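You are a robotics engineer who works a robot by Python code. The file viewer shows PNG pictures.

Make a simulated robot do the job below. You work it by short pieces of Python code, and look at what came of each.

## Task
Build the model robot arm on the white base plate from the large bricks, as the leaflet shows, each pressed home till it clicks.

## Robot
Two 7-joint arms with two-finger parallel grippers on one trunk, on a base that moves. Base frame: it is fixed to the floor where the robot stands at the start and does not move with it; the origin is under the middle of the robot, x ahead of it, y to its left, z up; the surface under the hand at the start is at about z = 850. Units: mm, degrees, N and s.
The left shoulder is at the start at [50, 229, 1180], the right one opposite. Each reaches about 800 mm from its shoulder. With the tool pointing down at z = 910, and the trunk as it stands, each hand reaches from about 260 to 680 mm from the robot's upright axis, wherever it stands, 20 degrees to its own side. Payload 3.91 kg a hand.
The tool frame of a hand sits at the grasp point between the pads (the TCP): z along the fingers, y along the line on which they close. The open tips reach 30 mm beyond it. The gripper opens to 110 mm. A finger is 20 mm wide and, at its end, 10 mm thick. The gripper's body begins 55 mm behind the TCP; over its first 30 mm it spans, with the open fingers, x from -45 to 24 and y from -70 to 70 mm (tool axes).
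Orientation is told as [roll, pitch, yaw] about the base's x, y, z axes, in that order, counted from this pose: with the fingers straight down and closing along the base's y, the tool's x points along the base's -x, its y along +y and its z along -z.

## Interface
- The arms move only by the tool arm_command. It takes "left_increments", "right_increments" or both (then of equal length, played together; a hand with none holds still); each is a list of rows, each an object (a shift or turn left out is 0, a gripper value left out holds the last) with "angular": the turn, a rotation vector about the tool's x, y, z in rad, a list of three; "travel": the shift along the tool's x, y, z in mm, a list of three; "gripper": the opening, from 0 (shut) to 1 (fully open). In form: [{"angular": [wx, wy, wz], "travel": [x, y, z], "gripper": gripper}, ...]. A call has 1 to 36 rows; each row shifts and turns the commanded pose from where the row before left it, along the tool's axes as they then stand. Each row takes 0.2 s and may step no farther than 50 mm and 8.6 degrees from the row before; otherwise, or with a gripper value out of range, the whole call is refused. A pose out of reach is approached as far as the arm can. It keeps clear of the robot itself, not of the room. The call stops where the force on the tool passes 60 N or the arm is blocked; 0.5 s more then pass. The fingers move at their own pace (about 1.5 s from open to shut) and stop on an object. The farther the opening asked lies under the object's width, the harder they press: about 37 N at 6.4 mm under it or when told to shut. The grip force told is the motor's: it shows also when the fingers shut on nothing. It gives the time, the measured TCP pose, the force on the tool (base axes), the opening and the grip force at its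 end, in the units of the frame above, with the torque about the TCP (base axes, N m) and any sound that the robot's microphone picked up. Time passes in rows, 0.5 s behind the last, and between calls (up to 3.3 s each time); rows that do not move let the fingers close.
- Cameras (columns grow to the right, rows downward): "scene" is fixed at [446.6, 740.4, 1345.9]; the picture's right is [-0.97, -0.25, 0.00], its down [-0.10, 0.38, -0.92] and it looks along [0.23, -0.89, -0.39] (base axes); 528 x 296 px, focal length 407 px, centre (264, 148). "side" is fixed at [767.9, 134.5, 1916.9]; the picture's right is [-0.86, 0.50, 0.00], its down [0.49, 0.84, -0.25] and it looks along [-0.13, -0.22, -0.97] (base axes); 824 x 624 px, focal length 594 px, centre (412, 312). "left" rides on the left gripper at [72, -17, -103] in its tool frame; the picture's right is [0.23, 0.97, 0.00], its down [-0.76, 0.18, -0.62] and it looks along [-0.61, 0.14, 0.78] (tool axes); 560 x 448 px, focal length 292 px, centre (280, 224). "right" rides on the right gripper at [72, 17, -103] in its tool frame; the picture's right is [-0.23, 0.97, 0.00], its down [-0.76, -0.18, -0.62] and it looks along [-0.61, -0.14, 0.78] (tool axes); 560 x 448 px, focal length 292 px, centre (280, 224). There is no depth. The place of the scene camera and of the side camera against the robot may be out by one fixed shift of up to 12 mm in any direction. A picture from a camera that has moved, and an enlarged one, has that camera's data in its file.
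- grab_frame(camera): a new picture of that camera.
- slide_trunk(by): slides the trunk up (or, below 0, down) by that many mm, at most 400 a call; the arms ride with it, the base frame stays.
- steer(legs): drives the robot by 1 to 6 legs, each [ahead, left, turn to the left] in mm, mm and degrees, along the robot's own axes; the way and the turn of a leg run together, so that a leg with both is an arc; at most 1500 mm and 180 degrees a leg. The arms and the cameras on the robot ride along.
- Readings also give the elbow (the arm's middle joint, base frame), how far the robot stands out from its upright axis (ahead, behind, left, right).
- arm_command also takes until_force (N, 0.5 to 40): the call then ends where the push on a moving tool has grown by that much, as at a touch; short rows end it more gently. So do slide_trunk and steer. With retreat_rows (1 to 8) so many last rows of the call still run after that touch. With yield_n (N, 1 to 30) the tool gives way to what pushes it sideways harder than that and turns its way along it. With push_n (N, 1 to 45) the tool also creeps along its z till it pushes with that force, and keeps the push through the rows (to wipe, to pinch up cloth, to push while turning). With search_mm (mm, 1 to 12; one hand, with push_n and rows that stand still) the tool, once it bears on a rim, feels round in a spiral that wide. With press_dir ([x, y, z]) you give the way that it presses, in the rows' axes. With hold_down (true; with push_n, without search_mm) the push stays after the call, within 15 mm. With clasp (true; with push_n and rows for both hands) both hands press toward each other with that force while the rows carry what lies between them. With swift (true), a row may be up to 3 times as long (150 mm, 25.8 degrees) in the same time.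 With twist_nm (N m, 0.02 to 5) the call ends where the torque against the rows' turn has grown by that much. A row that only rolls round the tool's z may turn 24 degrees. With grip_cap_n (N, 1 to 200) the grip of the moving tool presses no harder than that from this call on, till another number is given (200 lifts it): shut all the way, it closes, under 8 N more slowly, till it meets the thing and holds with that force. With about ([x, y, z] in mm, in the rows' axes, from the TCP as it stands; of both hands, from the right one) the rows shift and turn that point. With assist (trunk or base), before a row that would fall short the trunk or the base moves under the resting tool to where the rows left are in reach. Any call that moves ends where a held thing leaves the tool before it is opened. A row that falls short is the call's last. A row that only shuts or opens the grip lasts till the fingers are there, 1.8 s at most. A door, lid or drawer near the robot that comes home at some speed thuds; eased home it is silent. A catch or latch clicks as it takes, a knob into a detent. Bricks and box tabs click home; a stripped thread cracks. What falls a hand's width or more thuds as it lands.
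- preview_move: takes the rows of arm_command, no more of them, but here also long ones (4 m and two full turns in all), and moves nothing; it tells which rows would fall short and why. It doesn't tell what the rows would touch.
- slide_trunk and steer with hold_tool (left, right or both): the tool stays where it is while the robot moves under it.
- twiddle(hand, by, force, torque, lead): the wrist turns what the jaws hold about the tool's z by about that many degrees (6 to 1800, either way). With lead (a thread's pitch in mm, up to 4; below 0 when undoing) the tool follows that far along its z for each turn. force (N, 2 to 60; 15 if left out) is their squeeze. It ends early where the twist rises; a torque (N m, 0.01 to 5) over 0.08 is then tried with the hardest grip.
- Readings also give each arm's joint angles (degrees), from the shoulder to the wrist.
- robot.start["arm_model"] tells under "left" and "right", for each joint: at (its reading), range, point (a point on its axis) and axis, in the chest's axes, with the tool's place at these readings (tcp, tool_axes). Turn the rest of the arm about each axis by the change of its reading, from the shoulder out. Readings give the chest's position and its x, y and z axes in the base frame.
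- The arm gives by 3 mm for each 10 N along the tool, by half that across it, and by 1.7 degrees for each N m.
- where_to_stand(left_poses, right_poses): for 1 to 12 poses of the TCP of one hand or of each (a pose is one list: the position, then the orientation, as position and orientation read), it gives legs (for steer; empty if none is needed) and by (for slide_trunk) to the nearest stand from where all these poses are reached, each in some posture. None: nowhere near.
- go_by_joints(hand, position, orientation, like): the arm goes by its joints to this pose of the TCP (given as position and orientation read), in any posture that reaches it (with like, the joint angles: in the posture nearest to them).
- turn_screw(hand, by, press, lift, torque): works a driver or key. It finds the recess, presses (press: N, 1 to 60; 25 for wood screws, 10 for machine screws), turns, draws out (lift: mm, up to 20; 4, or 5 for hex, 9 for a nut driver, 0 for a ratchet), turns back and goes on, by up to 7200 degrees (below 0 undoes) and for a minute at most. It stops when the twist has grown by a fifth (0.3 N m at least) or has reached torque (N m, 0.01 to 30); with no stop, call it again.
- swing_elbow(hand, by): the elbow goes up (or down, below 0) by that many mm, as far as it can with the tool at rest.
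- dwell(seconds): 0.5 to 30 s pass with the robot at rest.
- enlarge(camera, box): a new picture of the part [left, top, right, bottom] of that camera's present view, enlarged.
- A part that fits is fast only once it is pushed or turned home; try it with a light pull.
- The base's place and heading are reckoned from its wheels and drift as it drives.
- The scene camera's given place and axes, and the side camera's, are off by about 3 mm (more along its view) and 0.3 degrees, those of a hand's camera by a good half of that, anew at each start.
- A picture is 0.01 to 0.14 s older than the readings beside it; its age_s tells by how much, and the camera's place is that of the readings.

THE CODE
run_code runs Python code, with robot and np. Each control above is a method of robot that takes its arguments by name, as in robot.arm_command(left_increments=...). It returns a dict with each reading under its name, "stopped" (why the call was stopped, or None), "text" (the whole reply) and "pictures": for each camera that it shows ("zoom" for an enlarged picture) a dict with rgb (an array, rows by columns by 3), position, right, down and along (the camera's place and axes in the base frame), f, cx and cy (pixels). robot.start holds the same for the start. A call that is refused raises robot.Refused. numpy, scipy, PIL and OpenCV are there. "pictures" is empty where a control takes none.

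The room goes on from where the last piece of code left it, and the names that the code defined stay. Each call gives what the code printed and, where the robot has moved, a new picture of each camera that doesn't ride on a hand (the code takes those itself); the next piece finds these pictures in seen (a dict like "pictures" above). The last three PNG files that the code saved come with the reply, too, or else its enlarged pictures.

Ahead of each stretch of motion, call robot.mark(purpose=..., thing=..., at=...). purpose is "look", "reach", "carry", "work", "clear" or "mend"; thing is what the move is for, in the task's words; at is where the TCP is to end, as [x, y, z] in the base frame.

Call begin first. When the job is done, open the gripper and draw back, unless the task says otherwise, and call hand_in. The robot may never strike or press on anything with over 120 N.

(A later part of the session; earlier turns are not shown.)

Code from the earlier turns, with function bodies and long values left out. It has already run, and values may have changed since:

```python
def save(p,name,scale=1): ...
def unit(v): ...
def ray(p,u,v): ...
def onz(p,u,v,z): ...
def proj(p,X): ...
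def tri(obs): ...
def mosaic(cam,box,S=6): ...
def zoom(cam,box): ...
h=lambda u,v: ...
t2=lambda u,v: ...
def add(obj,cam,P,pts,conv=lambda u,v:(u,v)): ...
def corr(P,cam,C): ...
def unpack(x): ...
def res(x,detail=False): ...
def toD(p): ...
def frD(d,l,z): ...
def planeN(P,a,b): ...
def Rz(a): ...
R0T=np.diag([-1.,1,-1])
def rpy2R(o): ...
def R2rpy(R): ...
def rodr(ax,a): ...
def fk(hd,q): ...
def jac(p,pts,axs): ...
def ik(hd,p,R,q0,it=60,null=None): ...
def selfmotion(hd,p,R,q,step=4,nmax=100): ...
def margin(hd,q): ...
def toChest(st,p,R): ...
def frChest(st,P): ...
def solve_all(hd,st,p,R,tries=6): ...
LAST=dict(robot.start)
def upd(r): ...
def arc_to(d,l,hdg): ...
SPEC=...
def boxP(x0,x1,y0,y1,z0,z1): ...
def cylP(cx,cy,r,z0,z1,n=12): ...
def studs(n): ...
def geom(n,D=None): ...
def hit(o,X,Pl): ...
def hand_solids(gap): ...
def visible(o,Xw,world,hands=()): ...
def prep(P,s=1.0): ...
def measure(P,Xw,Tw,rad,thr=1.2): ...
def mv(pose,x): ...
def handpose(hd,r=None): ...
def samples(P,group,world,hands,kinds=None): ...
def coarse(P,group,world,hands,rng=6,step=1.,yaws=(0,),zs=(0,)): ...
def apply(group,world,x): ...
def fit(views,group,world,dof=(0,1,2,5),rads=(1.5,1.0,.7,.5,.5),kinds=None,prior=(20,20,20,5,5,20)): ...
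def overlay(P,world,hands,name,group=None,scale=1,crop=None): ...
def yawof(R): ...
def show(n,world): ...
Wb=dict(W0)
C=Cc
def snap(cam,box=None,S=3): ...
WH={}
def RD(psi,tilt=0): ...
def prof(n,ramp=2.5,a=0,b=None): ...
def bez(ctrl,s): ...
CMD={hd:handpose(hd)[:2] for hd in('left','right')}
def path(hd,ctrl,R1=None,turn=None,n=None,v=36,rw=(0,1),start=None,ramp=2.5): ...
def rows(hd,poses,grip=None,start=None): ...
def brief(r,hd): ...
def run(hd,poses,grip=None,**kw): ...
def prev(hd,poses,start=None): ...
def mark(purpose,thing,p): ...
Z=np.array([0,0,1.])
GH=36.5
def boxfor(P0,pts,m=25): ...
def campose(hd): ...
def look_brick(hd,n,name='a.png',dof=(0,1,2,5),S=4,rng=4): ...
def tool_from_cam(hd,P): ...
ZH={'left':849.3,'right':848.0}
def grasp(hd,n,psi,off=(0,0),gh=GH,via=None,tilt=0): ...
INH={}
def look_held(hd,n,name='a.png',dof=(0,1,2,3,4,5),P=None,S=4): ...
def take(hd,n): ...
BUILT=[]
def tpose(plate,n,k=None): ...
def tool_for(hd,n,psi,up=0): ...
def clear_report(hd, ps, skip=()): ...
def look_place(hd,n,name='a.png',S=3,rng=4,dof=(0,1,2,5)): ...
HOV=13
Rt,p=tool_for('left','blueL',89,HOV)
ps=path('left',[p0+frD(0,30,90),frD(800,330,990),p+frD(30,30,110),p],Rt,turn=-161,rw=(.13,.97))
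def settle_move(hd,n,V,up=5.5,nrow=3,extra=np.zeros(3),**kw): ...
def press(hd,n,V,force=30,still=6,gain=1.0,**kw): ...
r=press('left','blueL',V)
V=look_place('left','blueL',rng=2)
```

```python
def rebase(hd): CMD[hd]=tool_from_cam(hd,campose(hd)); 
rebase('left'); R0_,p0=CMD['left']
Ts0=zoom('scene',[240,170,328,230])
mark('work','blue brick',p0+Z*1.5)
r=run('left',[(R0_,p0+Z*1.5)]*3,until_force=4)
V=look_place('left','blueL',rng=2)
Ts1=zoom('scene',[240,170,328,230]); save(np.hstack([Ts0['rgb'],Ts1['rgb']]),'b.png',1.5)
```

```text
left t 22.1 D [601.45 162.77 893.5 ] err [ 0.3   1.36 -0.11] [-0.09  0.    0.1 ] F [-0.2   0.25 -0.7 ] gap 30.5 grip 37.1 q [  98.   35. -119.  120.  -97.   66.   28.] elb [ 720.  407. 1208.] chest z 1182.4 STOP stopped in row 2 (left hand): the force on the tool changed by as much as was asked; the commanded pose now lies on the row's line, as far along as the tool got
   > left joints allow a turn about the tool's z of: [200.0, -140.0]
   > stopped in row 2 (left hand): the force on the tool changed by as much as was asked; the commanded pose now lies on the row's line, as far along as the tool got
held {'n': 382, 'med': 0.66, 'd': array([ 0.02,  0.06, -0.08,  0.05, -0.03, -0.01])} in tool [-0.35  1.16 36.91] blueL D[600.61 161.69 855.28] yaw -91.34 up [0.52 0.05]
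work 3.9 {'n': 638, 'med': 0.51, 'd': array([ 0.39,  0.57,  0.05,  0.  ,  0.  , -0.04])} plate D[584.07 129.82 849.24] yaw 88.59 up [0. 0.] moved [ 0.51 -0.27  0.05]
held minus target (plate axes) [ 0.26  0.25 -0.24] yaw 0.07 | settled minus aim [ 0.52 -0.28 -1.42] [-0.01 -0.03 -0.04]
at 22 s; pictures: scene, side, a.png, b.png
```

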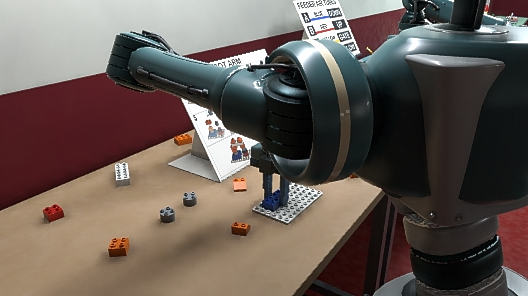

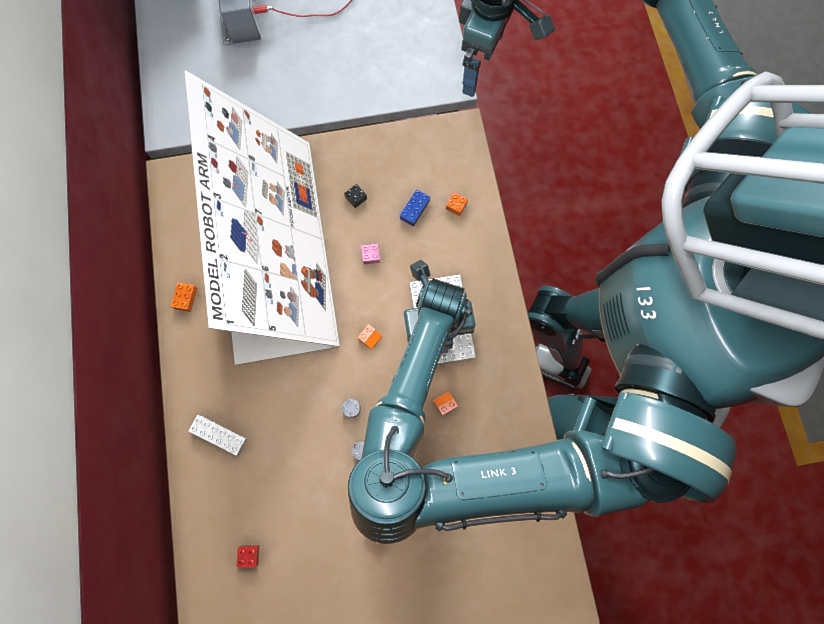

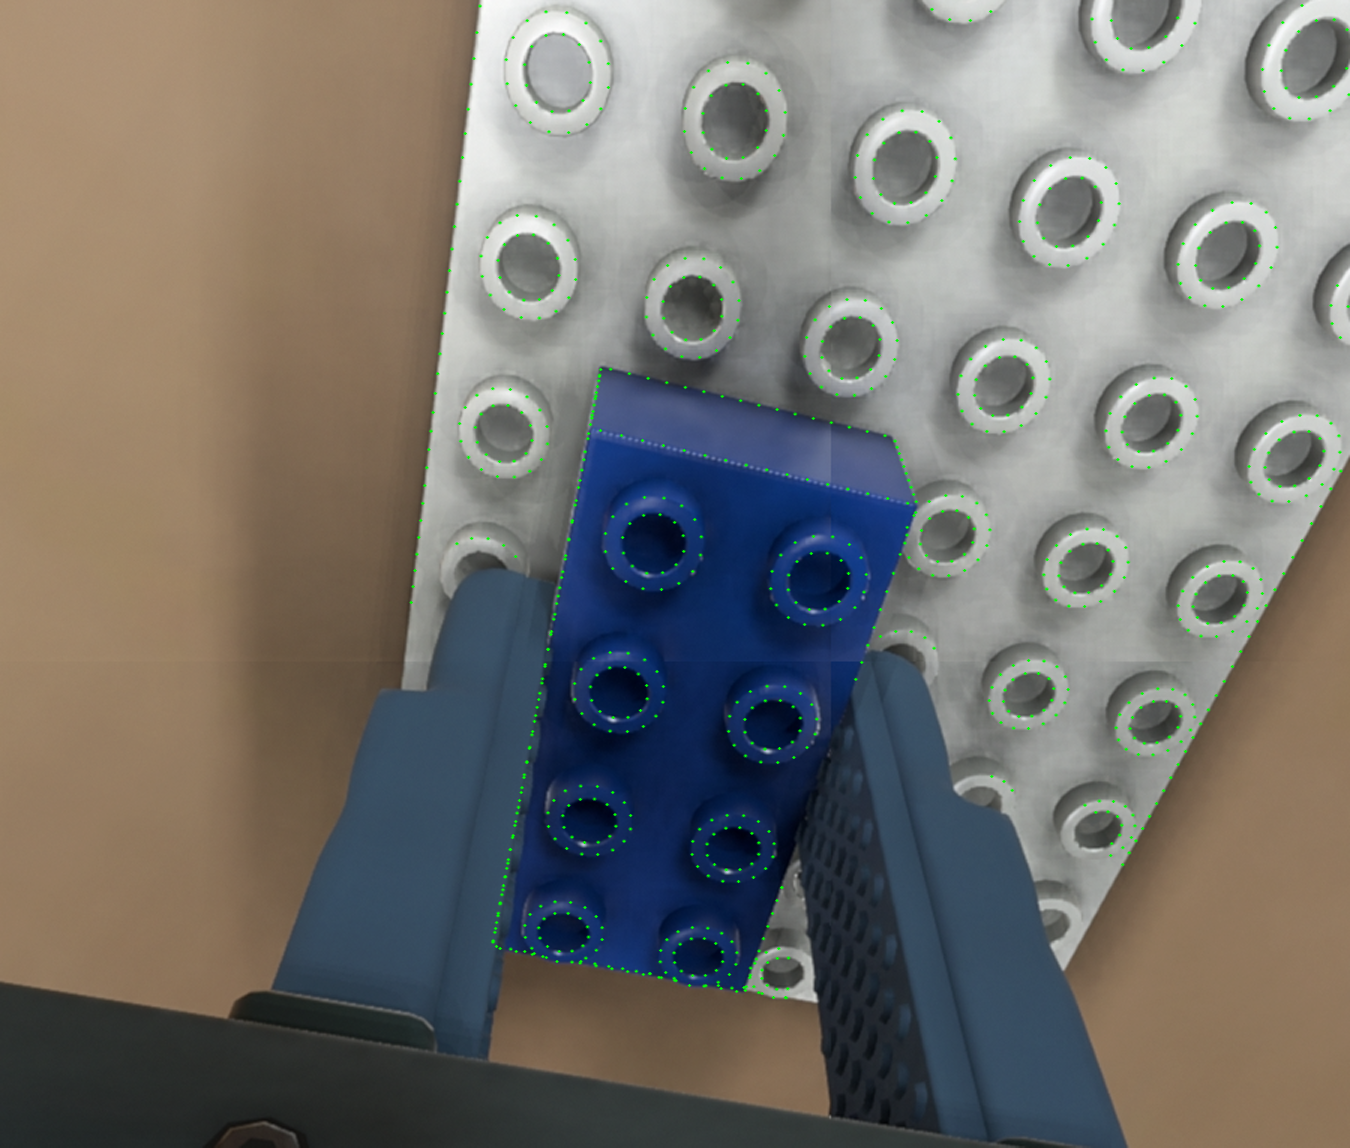

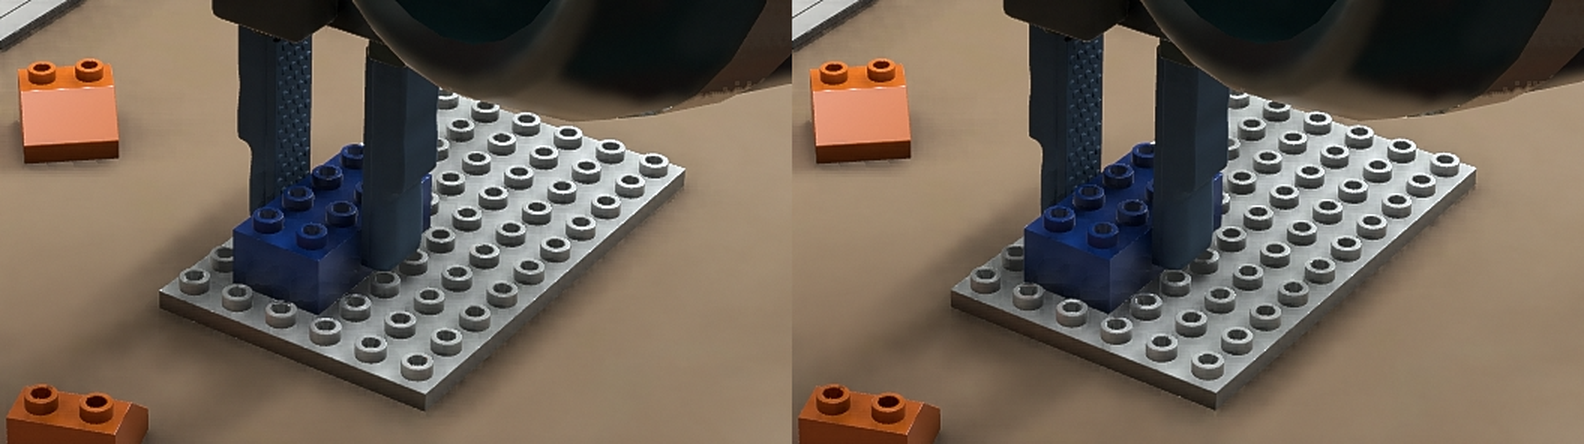

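```python
def pull(hd,n,up=3.0,name=None):
    rebase(hd); R0_,p0=CMD[hd]; mark('work',THING[n],p0+Z*up)
    r=run(hd,[(R0_,p0+Z*up)]*3)
    return look_place(hd,n,rng=2,name=name or '/tmp/x.png')
THING={'blueL':'blue brick','blueR':'blue brick','red':'red brick','rnd1':'round grey brick','rnd2':'round grey brick','black':'black brick','orR':'orange brick','orL':'orange brick','or23':'long orange brick','white':'long white brick','slope1':'orange sloped brick','slope2':'orange sloped brick'}
V=pull('left','blueL',2.0)
Ts2=zoom('scene',[240,170,328,230]); save(np.hstack([Ts1['rgb'],Ts2['rgb']]),'b.png',1.5)
```

```text
left t 22.8 D [602.92 163.41 894.5 ] err [1.24 2.28 0.31] [0.12 0.02 0.15] F [-1.05  0.26 -0.7 ] gap 30.5 grip 36.8 q [  98.   35. -119.  120.  -96.   66.   28.] elb [ 718.  409. 1213.] chest z 1182.6  
   > left joints allow a turn about the tool's z of: [200.0, -140.0]
held {'n': 382, 'med': 0.69, 'd': array([-0.  , -0.03,  0.03, -0.03,  0.  , -0.  ])} in tool [-0.32  1.15 36.88] blueL D[602.42 162.93 857.22] yaw -91.42 up [ 0.53 -0.01]
work 4.4 {'n': 639, 'med': 0.53, 'd': array([ 0.11, -0.4 ,  1.89,  0.  ,  0.  , -0.06])} plate D[585.85 131.11 851.13] yaw 88.52 up [0. 0.] moved [1.77 1.29 1.89]
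held minus target (plate axes) [ 0.24  0.25 -0.19] yaw 0.06 | settled minus aim [ 1.81  1.22 -0.09] [ 0.08  0.01 -0.07]
at 23 s; pictures: scene, side, x.png, b.png
```

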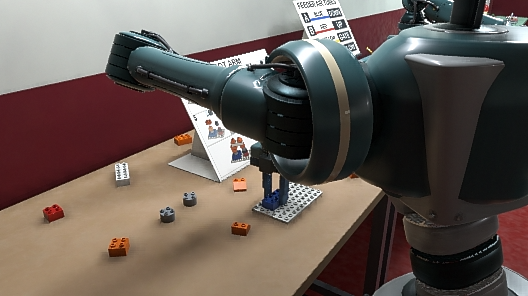

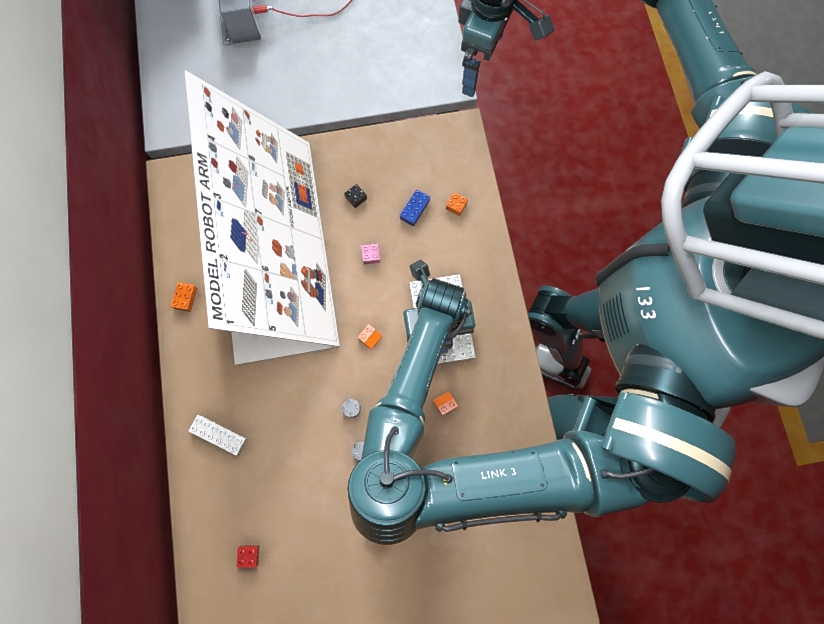

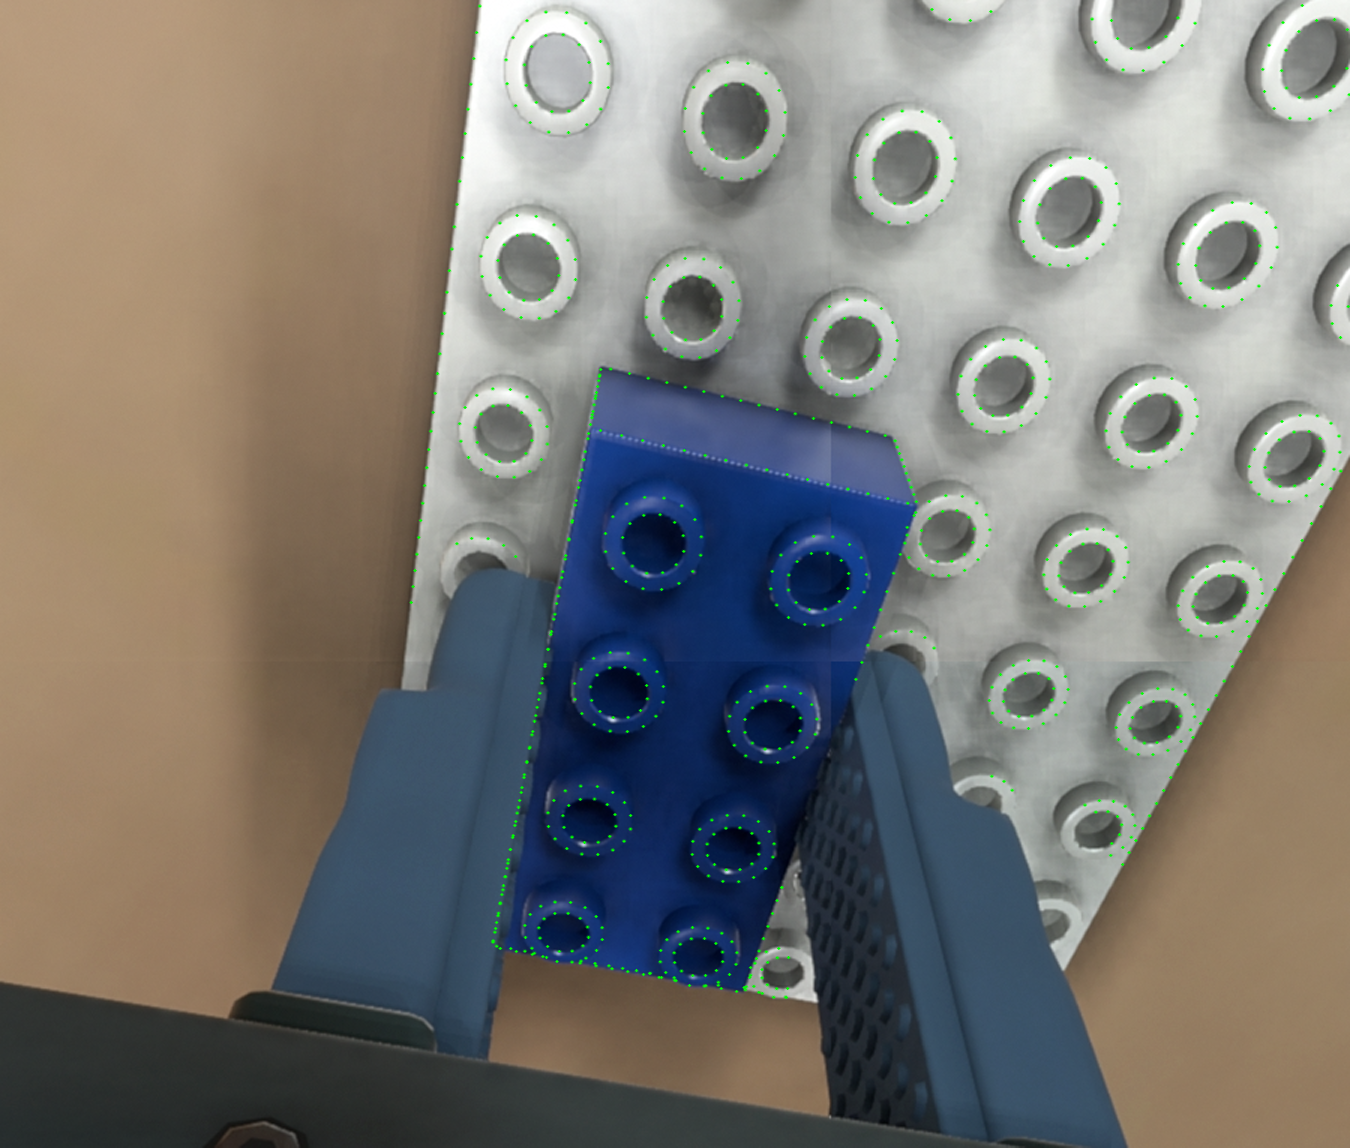

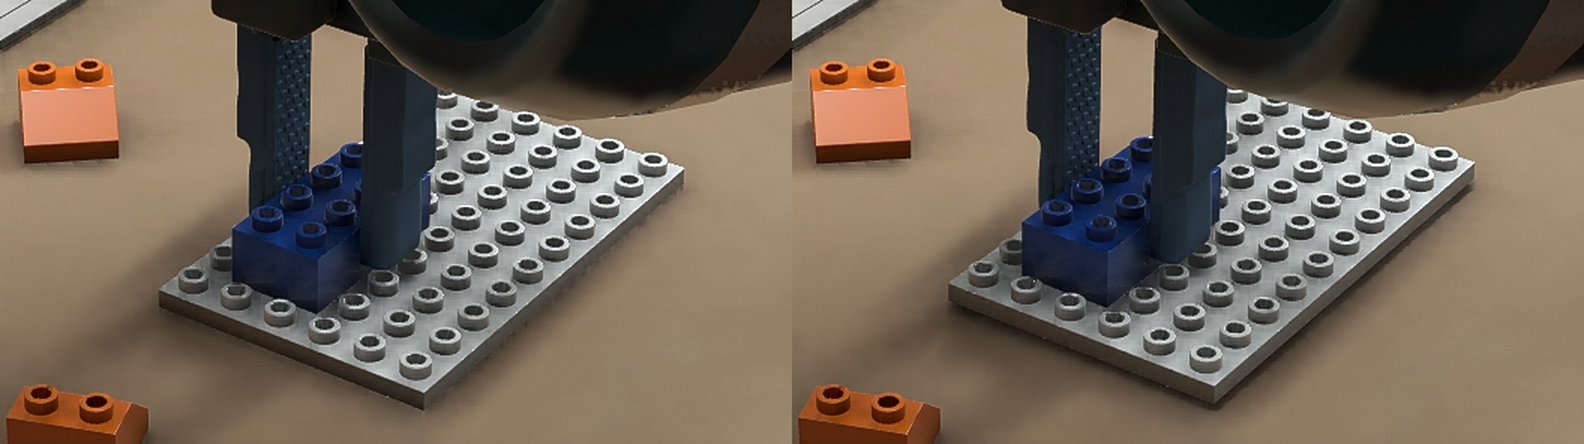

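```python
def look_place(hd,n,name='a.png',S=3,rng=4,dof=(0,1,2,5),sc=1.0):
    P=snap(hd,(130,20,430,275),S); Rt,pt=tool_from_cam(hd,P); held=look_held(hd,n,None,P=P)
    pl=WH[hd]['plate']; ww={'plate':pl,**{b:tpose(pl,b) for b in BUILT}}; grp=list(ww); ww[n]=held
    hn=[(Rt,pt,LAST[hd+'_finger_gap']+1.5)]
    c=coarse(P,grp,ww,hn,rng,1,yaws=(-1,0,1)); f=fit([(P,hn)],grp,ww,dof=dof); print('work',round(c[0],1),f,show('plate',ww),'moved',toD(ww['plate'][1]-pl[1]))
    WH[hd]['plate']=ww['plate']; R,t=tpose(ww['plate'],n)
    print('>> held minus target (plate axes)',ww['plate'][0].T@(held[1]-t),'yaw',round((yawof(held[0])-yawof(R)+45)%90-45,2),'| settled minus aim',toD(pt-CMD[hd][1]))
    if name: overlay(P,ww,hn,name,scale=sc)
    return P,ww,(Rt,pt)
def pull(hd,n,up=3.0):
    R0_,p0=CMD[hd]; mark('work',THING[n],p0+Z*up)
    r=run(hd,[(R0_,p0+Z*up)]*2)
    return look_place(hd,n,rng=2,name=None)
def release(hd,n,down,opening,up=38):
    R0_,p0=CMD[hd]; p1=p0-Z*down; mark('clear',THING[n],p1+Z*up)
    ps=[(R0_,p1)]*3+path(hd,[p1+Z*up],start=(R0_,p1),n=4,ramp=1.5)
    r=run(hd,ps,grip={2:opening}); BUILT.append(n); R,t=WH[hd]['plate']; WH[hd]['plate']=(R,np.array([t[0],t[1],ZH[hd]])); return r
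def run2(pl,pr,gl=None,gr=None,**kw):
    m=max(len(pl),len(pr)); pl=pl+[pl[-1]]*(m-len(pl)); pr=pr+[pr[-1]]*(m-len(pr))
    r=upd(robot.arm_command(left_increments=rows('left',pl,gl),right_increments=rows('right',pr,gr),**kw)); CMD['left']=pl[-1]; CMD['right']=pr[-1]
    brief(r,'left'); brief(r,'right'); return r
def above(hd,n,psi,h=45,lift=50,turn=None,n_=None,rw=(0,.95),off=np.zeros(3)):
    R,t=WH[hd][n]; y=yawof(R)+20.05; per=90 if SPEC[n][1]==2 and SPEC[n][0]!='slope' else 90
    psi=y+per*round((psi-y)/per); p=np.array([t[0],t[1],ZH[hd]+GH+h])+off; p0=CMD[hd][1]; zt_=max(p0[2],p[2]+lift)
    a=p0+(p-p0)*.25; a[2]=zt_ if p0[2]<zt_ else p0[2]; b=p0+(p-p0)*.85; b[2]=p[2]+lift
    return path(hd,[a,b,p],RD(psi),turn=turn,n=n_,rw=rw),psi
r=release('left','blueL',2.0,54)
pl,psiL=above('left','red',80); pr,psiR=above('right','blueR',-40,n_=len(pl))
clear_report('left',pl); clear_report('right',pr)
print(robot.preview_move(left_increments=rows('left',pl),right_increments=rows('right',pr))['text'])
mark('reach','blue brick',pr[-1][1])
r=run2(pl,pr,None,{2:88})
P=look_brick('right','blueR')
```

```text
left t 25.1 D [600.39 162.17 932.3 ] err [-1.28  1.04  2.11] [ 0.02 -0.07  0.14] F [ 0.42 -0.27  0.  ] gap 54.2 grip 0.1 q [ 102.   36. -116.  123.  -91.   70.   27.] elb [ 716.  418. 1228.] chest z 1182.6  
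   > left joints allow a turn about the tool's z of: [190.0, -140.0]
rows 16 lowest clearance (19, 'blueL', 0) max step 35 0.6
rows 16 lowest clearance (23, 'blueR', 15) max step 19 0.5
every row is in reach
left t 28.8 D [979.18 473.29 931.1 ] err [ 0.26 -0.2   0.3 ] [ 0.1  -0.02 -0.16] F [0.26 0.74 0.1 ] gap 54.2 grip 0.1 q [  98.   61. -120.   49.  -72.   76.  -82.] elb [ 692.  547. 1194.] chest z 1179.1  
   > left joints allow a turn about the tool's z of: [90.0, -250.0]
   > right joints allow a turn about the tool's z of: [290.0, -60.0]
right t 28.8 D [595.75 -91.71 927.3 ] err [ 0.04  1.89 -2.2 ] [ 0.07  0.08 -0.26] F [-0.36 -0.77  0.4 ] gap 87.9 grip 0.0 q [  80.   25.  -86.   87.  -99.   89. -112.] elb [ 321. -213. 1128.] chest z 1179.1  
   > left joints allow a turn about the tool's z of: [90.0, -250.0]
   > right joints allow a turn about the tool's z of: [290.0, -60.0]
4.3 {'n': 379, 'med': 0.44, 'd': array([ 0.23, -0.2 ,  0.67,  0.  ,  0.  ,  0.02])} blueR D[595.39 -95.   846.9 ] yaw 49.13 up [0. 0.] moved [-0.31 -1.39  0.67]
at 29 s; pictures: scene, side, a.png
```

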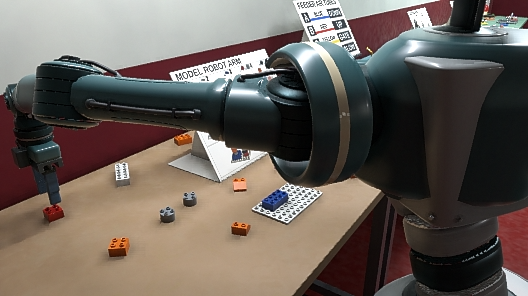

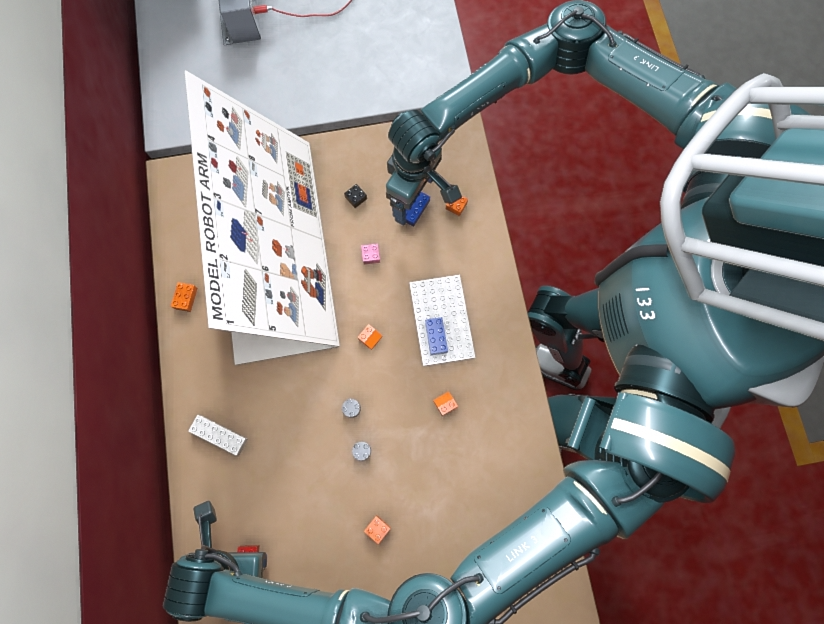

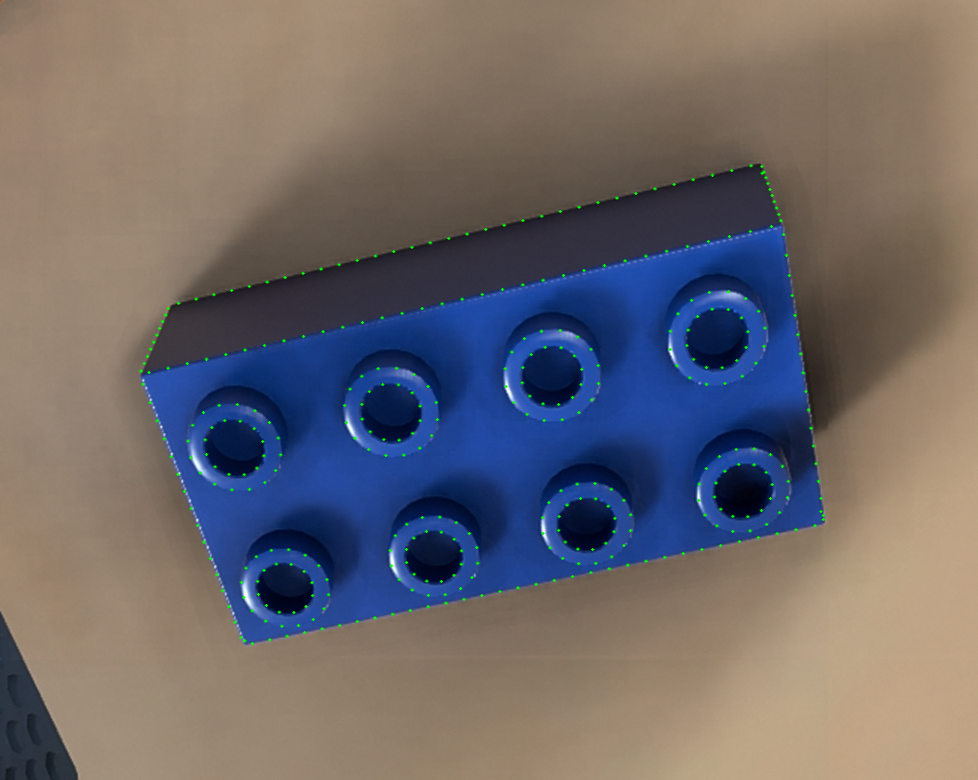

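```python
GHH={'left':36.7,'right':37.5}
def grasp(hd,n,P,psi,off=(0,0),via=None,tilt=0,gh=None):
    Rt,pt=tool_from_cam(hd,P); R,t=WH[hd][n]; R0_,p0=CMD[hd]
    y=yawof(R)+20.05; psi=y+90*round((psi-y)/90); Rg=RD(psi,tilt)
    dy=yawof(R0_@R0T)-yawof(Rt@R0T) if tilt==0 else 0
    g=t+Z*(gh or GHH[hd])+R[:,0]*off[0]+R[:,1]*off[1]; INH[hd]=(Rg.T@R,Rg.T@(t-g)); g=g+(p0-pt)
    mark('reach',THING[n],g)
    ps=path(hd,[via if via is not None else g+Z*.6*(p0[2]-g[2]),g],Rz(dy)@Rg,v=16,rw=(0,.7)); k=len(ps); ps+=[ps[-1]]*2
    return run(hd,ps,grip={k+1:0})
def carry_path(hd,n,psi,turn=None,hov=HOV,lift=60,extra=np.zeros(3),rw=(.1,.92),n_=None,mid=None):
    Rt,p=tool_for(hd,n,psi,hov); p=p+extra; p0=CMD[hd][1]; top=max(p[2],p0[2])+lift
    a=p0.copy(); a[2]=top+10; b=p.copy(); b[2]=top+10
    return path(hd,[a]+([] if mid is None else [mid])+[b,p],Rt,turn=turn,rw=rw,n=n_)
r=grasp('right','blueR',P,-40)
look_held('right','blueR')
# share the plate's pose, seen by the side camera, with both hands
def side_plate(name=None):
    P=corr(snap('side',(395,260,490,380),5),'side',C); pl=Wb['plate']; ww={'plate':pl,**{b:tpose(pl,b) for b in BUILT}}; grp=list(ww)
    coarse(P,grp,ww,[],7,1,yaws=(-2,-1,0,1,2)); f=fit([(P,[])],grp,ww,dof=(0,1,5)); print('side',f,show('plate',ww)); 
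    if name: overlay(P,ww,[],name,scale=2)
    d=ww['plate'][1]-pl[1]; dy=yawof(ww['plate'][0])-yawof(pl[0]); Wb['plate']=ww['plate']; return d,dy
d,dy=side_plate(); R,t=WH['right']['plate']; WH['right']['plate']=(Rz(dy)@R,t+d+[0,0,.7])
ps=carry_path('right','blueR',-1,hov=27,lift=30,extra=frD(-1,0,0)); clear_report('right',ps,['blueR']); prev('right',ps)
```

```text
right t 31.3 D [595.65 -96.11 882.6 ] err [ 0.21  0.72 -2.54] [ 0.07  0.08 -0.19] F [ 0.51 -0.24  0.7 ] gap 62.8 grip 36.7 q [  76.   25.  -88.   84. -103.   84. -113.] elb [ 318. -206. 1108.] chest z 1179.1  
   > right joints allow a turn about the tool's z of: [300.0, -60.0]
held {'n': 367, 'med': 0.46, 'd': array([-0.01,  1.  ,  1.28,  0.13, -0.26,  0.03])} in tool [ 0.45  0.23 36.22] blueR D[595.76 -92.97 846.44] yaw 49.06 up [-0.02 -0.19]
side {'n': 2230, 'med': 0.41, 'd': array([-0.32,  0.27,  0.  ,  0.  ,  0.  , -0.15])} plate D[583.22 133.82 847.08] yaw 89.00 up [0. 0.]
rows 11 lowest clearance (3, 'blueL', 10) max step 32 4.9
preview 11 every row is in reach
at 31 s; pictures: scene, side, a.png
```

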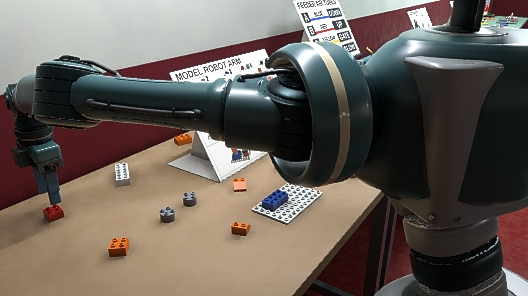

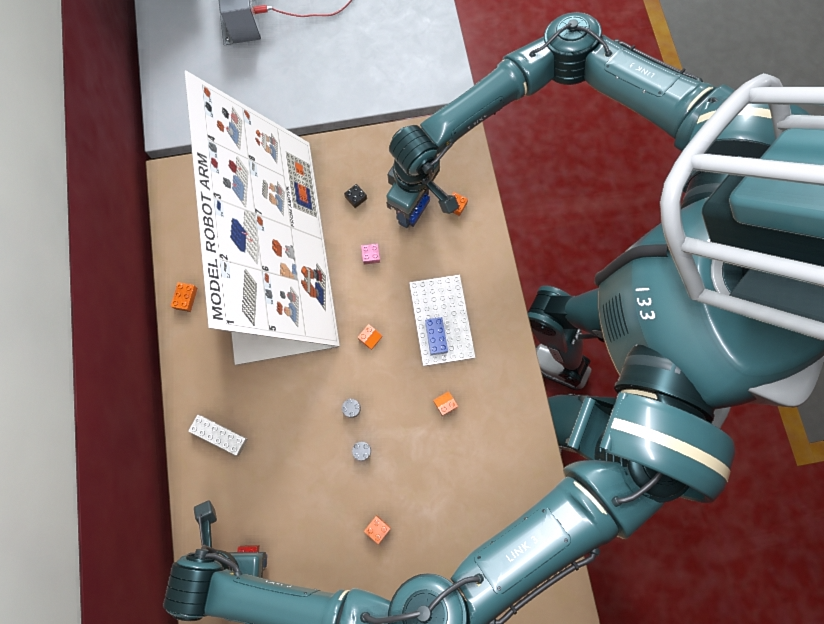

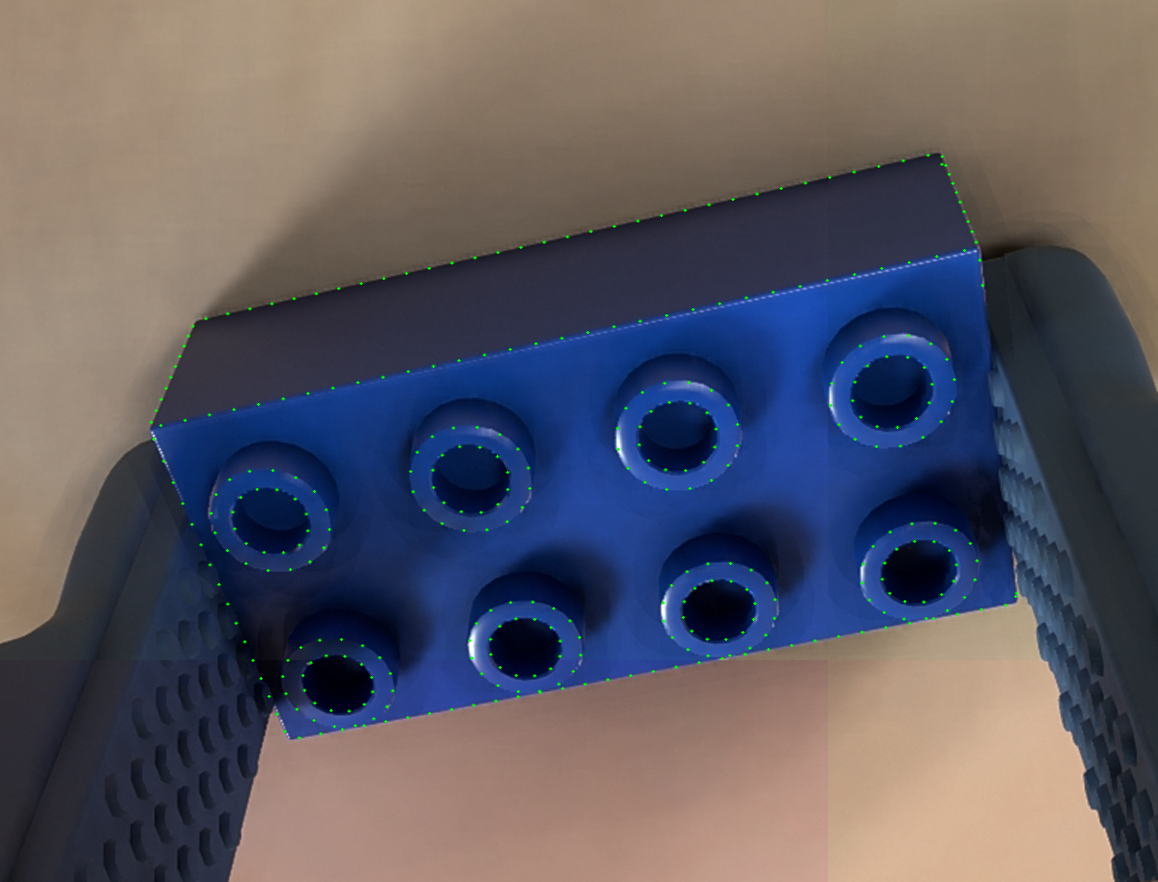

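```python
def rebase(hd):
    R,p=tool_from_cam(hd,campose(hd)); CMD[hd]=(CMD[hd][0],p)
rebase('right')
ps=carry_path('right','blueR',-1,hov=25,lift=30,extra=frD(-1.5,0,0))
mark('carry','blue brick',ps[-1][1]); r=run('right',ps)
V=look_place('right','blueR',rng=5)
save(zoom('scene',[240,170,328,230]),'b.png',2)
```

```text
right t 34.0 D [570.14 161.34 915.6 ] err [-0.18 -3.15  1.17] [ 0.18 -0.41 -0.18] F [-0.5  -0.08  0.5 ] gap 62.8 grip 36.6 q [  78.   -2.  -92.   96. -102.   89. -115.] elb [ 420. -100. 1113.] chest z 1179.1  
   > right joints allow a turn about the tool's z of: [300.0, -50.0]
held {'n': 367, 'med': 0.59, 'd': array([-0.06,  0.05,  0.09,  0.11, -0.04,  0.13])} in tool [ 0.53  0.26 36.13] blueR D[569.23 161.49 879.7 ] yaw 88.79 up [-0.46 -0.11]
work 5.0 {'n': 899, 'med': 0.47, 'd': array([ 0.19,  0.1 , -0.49,  0.  ,  0.  , -0.08])} plate D[587.15 131.44 846.44] yaw 88.67 up [0. 0.] moved [ 0.49 -0.78 -0.49]
>> held minus target (plate axes) [-2.37  2.62 26.98] yaw 0.12 | settled minus aim [-0.85 -3.09  1.4 ]
at 34 s; pictures: scene, side, a.png, b.png
```

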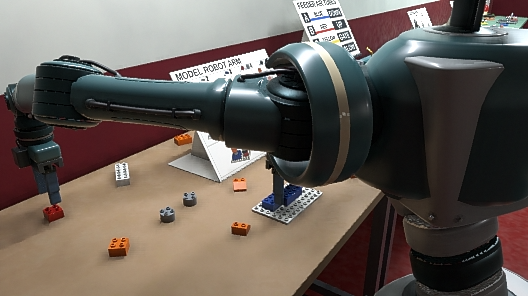

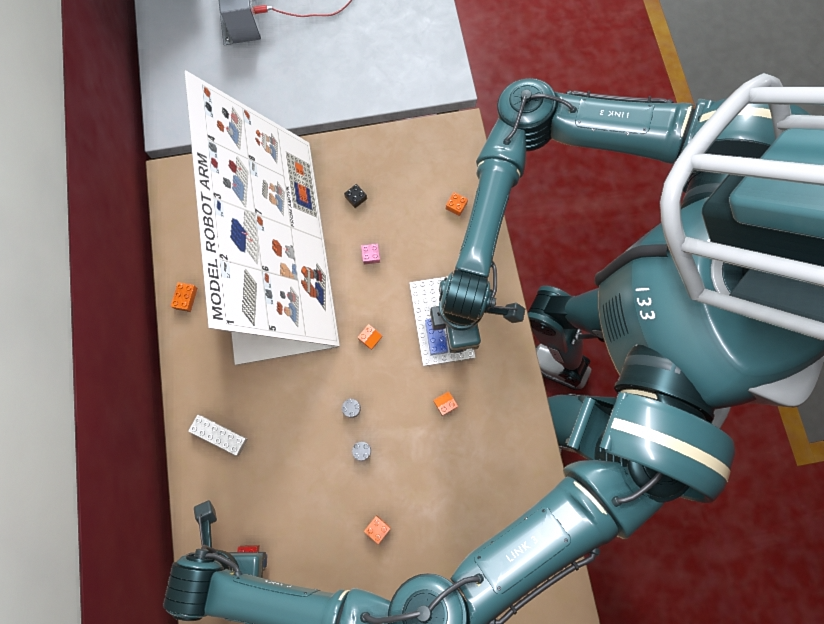

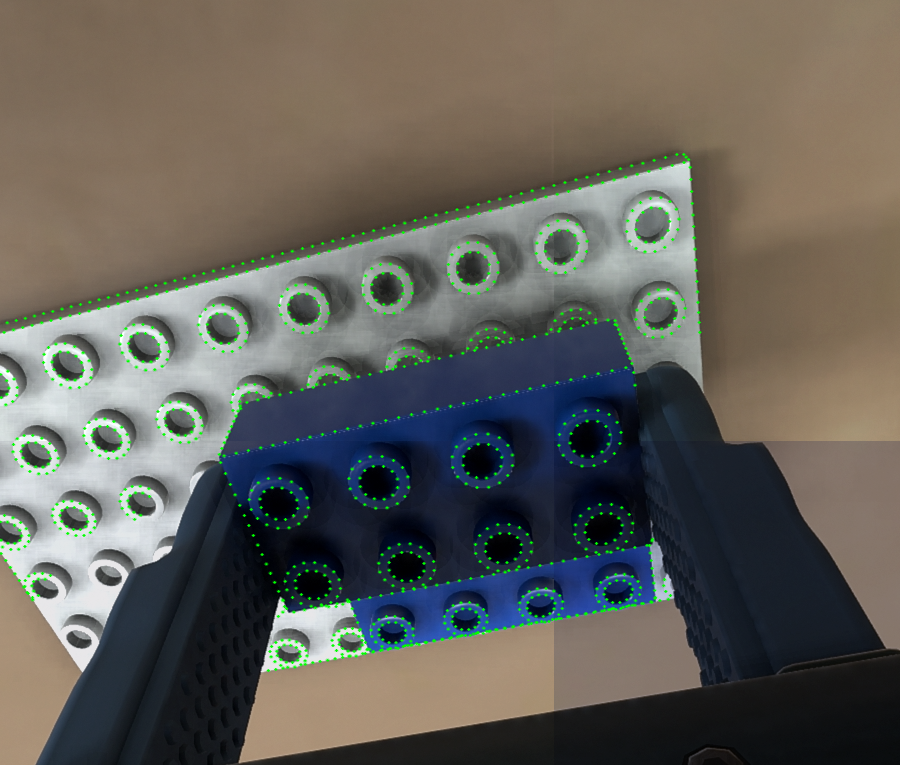

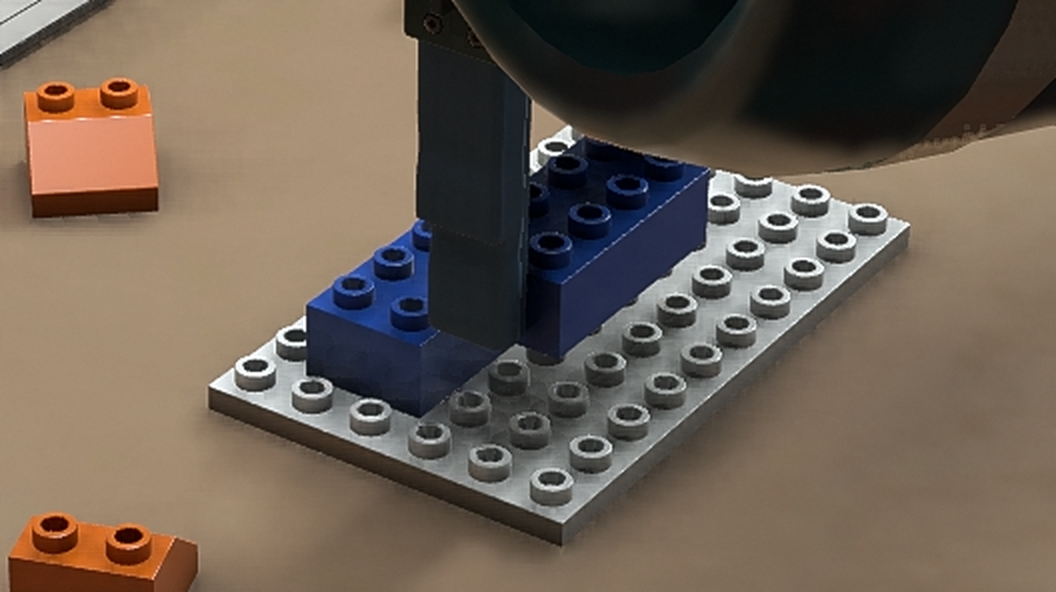

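```python
P,ww,(Rt,pt)=V; R,t=tpose(ww['plate'],'blueR'); Rh,th=ww['blueR']; Rp=ww['plate'][0]
d=t+Z*6+Rp[:,1]*0.4-th; R0_,p0=CMD['right']; dy=-((yawof(Rh)-yawof(R)+45)%90-45)
dl=Rp.T@d
ps=path('right',[p0+Rp@(dl*[1,0,.3]),p0+Rp@(dl*[1,.3,.8]),p0+d],Rz(dy)@R0_,n=5,ramp=1.5)
mark('carry','blue brick',ps[-1][1]); r=run('right',ps)
V=look_place('right','blueR',rng=3)
```

```text
right t 35.5 D [573.56 163.34 896.7 ] err [ 0.97 -3.48  3.25] [ 0.29 -0.32 -0.05] F [-0.64 -0.87 -0.7 ] gap 62.8 grip 36.7 q [  76.   -3.  -94.   94. -104.   87. -115.] elb [ 418.  -93. 1102.] chest z 1179.1  
   > right joints allow a turn about the tool's z of: [300.0, -50.0]
held {'n': 364, 'med': 0.6, 'd': array([-0.07,  0.24,  0.42,  0.29, -0.29,  0.11])} in tool [ 0.67  0.45 35.71] blueR D[572.49 163.61 860.69] yaw 88.83 up [-0.52 -0.45]
work 4.9 {'n': 732, 'med': 0.53, 'd': array([ 0.22, -0.29, -0.15,  0.  ,  0.  , -0.02])} plate D[587.45 131.24 846.29] yaw 88.66 up [0. 0.] moved [ 0.3  -0.2  -0.15]
>> held minus target (plate axes) [ 0.01 -0.28  8.12] yaw 0.17 | settled minus aim [ 0.35 -3.47  2.95]
at 35 s; pictures: scene, side, a.png
```

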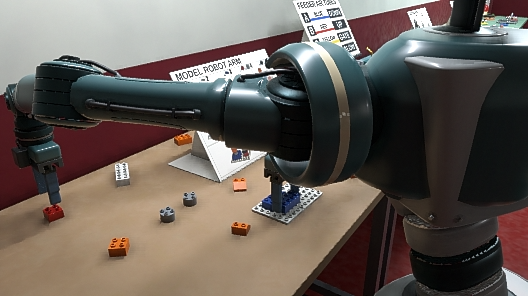

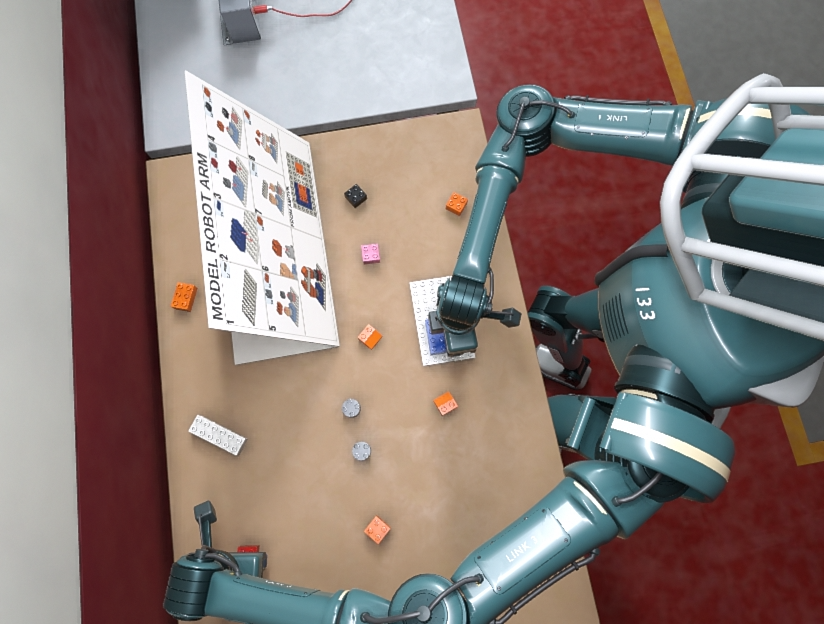

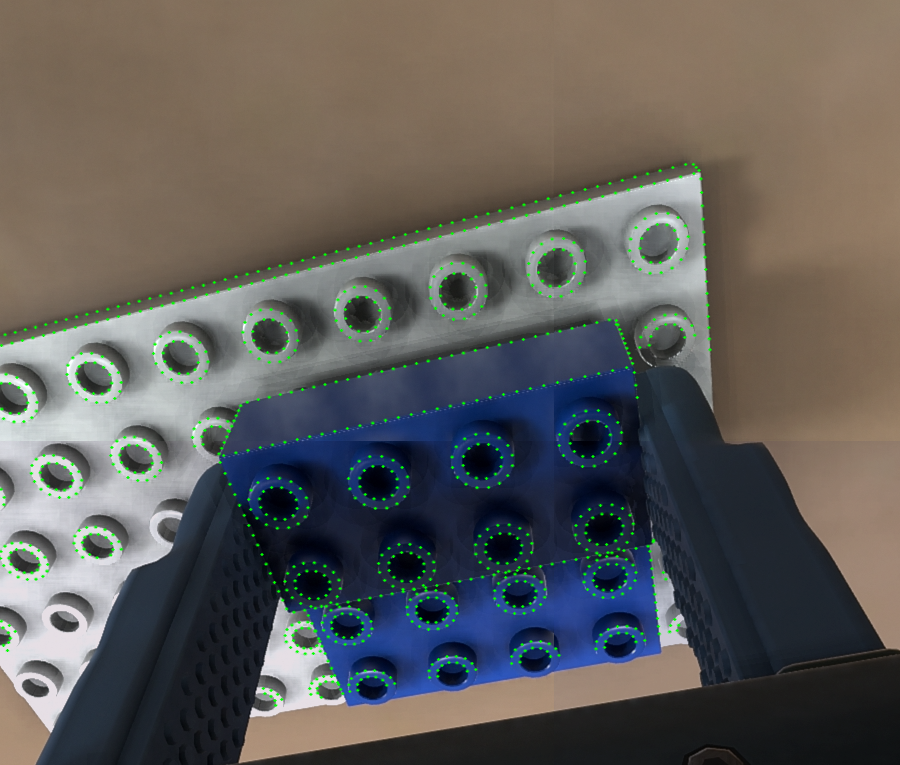

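```python
def press(hd,n,V,force=30,still=6,gain=1.0,name='a.png',**kw):
    P,ww,(Rt,pt)=V; R,t=tpose(ww['plate'],n); Rh,th=ww[n]; d=(t-th)*[1,1,0]*gain
    R0_,p0=CMD[hd]; ps=[(R0_,p0+d)]*(1+still); mark('work',THING[n],p0+t-th)
    r=run(hd,ps,push_n=force,**kw); print('moment',r[hd+'_moment']); rebase(hd)
    return r,look_place(hd,n,rng=2,name=name)
r,V=press('right','blueR',V,gain=0.5,still=7)
save(zoom('scene',[240,170,328,230]),'b.png',2)
```

```text
right t 37.2 D [573.11 164.88 890.5 ] err [ 0.66 -1.94 -2.95] [ 0.29 -0.22 -0.05] F [-5.74 -4.97 30.1 ] gap 62.8 grip 36.7 q [  76.   -3.  -95.   93. -104.   87. -116.] elb [ 419.  -91. 1101.] chest z 1178.4  
   > right joints allow a turn about the tool's z of: [310.0, -50.0]
moment [0.15, 0.12, -0.03]
held {'n': 365, 'med': 0.51, 'd': array([ 0.  ,  0.02,  0.03, -0.  , -0.05,  0.02])} in tool [ 0.68  0.47 35.68] blueR D[571.66 164.85 855.06] yaw 88.90 up [-0.41 -0.66]
work 5.0 {'n': 607, 'med': 0.53, 'd': array([-0.14,  0.05,  0.52,  0.  ,  0.  , -0.08])} plate D[586.96 132.18 846.81] yaw 88.58 up [0. 0.] moved [-0.49  0.94  0.52]
>> held minus target (plate axes) [0.29 0.1  1.97] yaw 0.32 | settled minus aim [0. 0. 0.]
at 37 s; pictures: scene, side, a.png, b.png
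```

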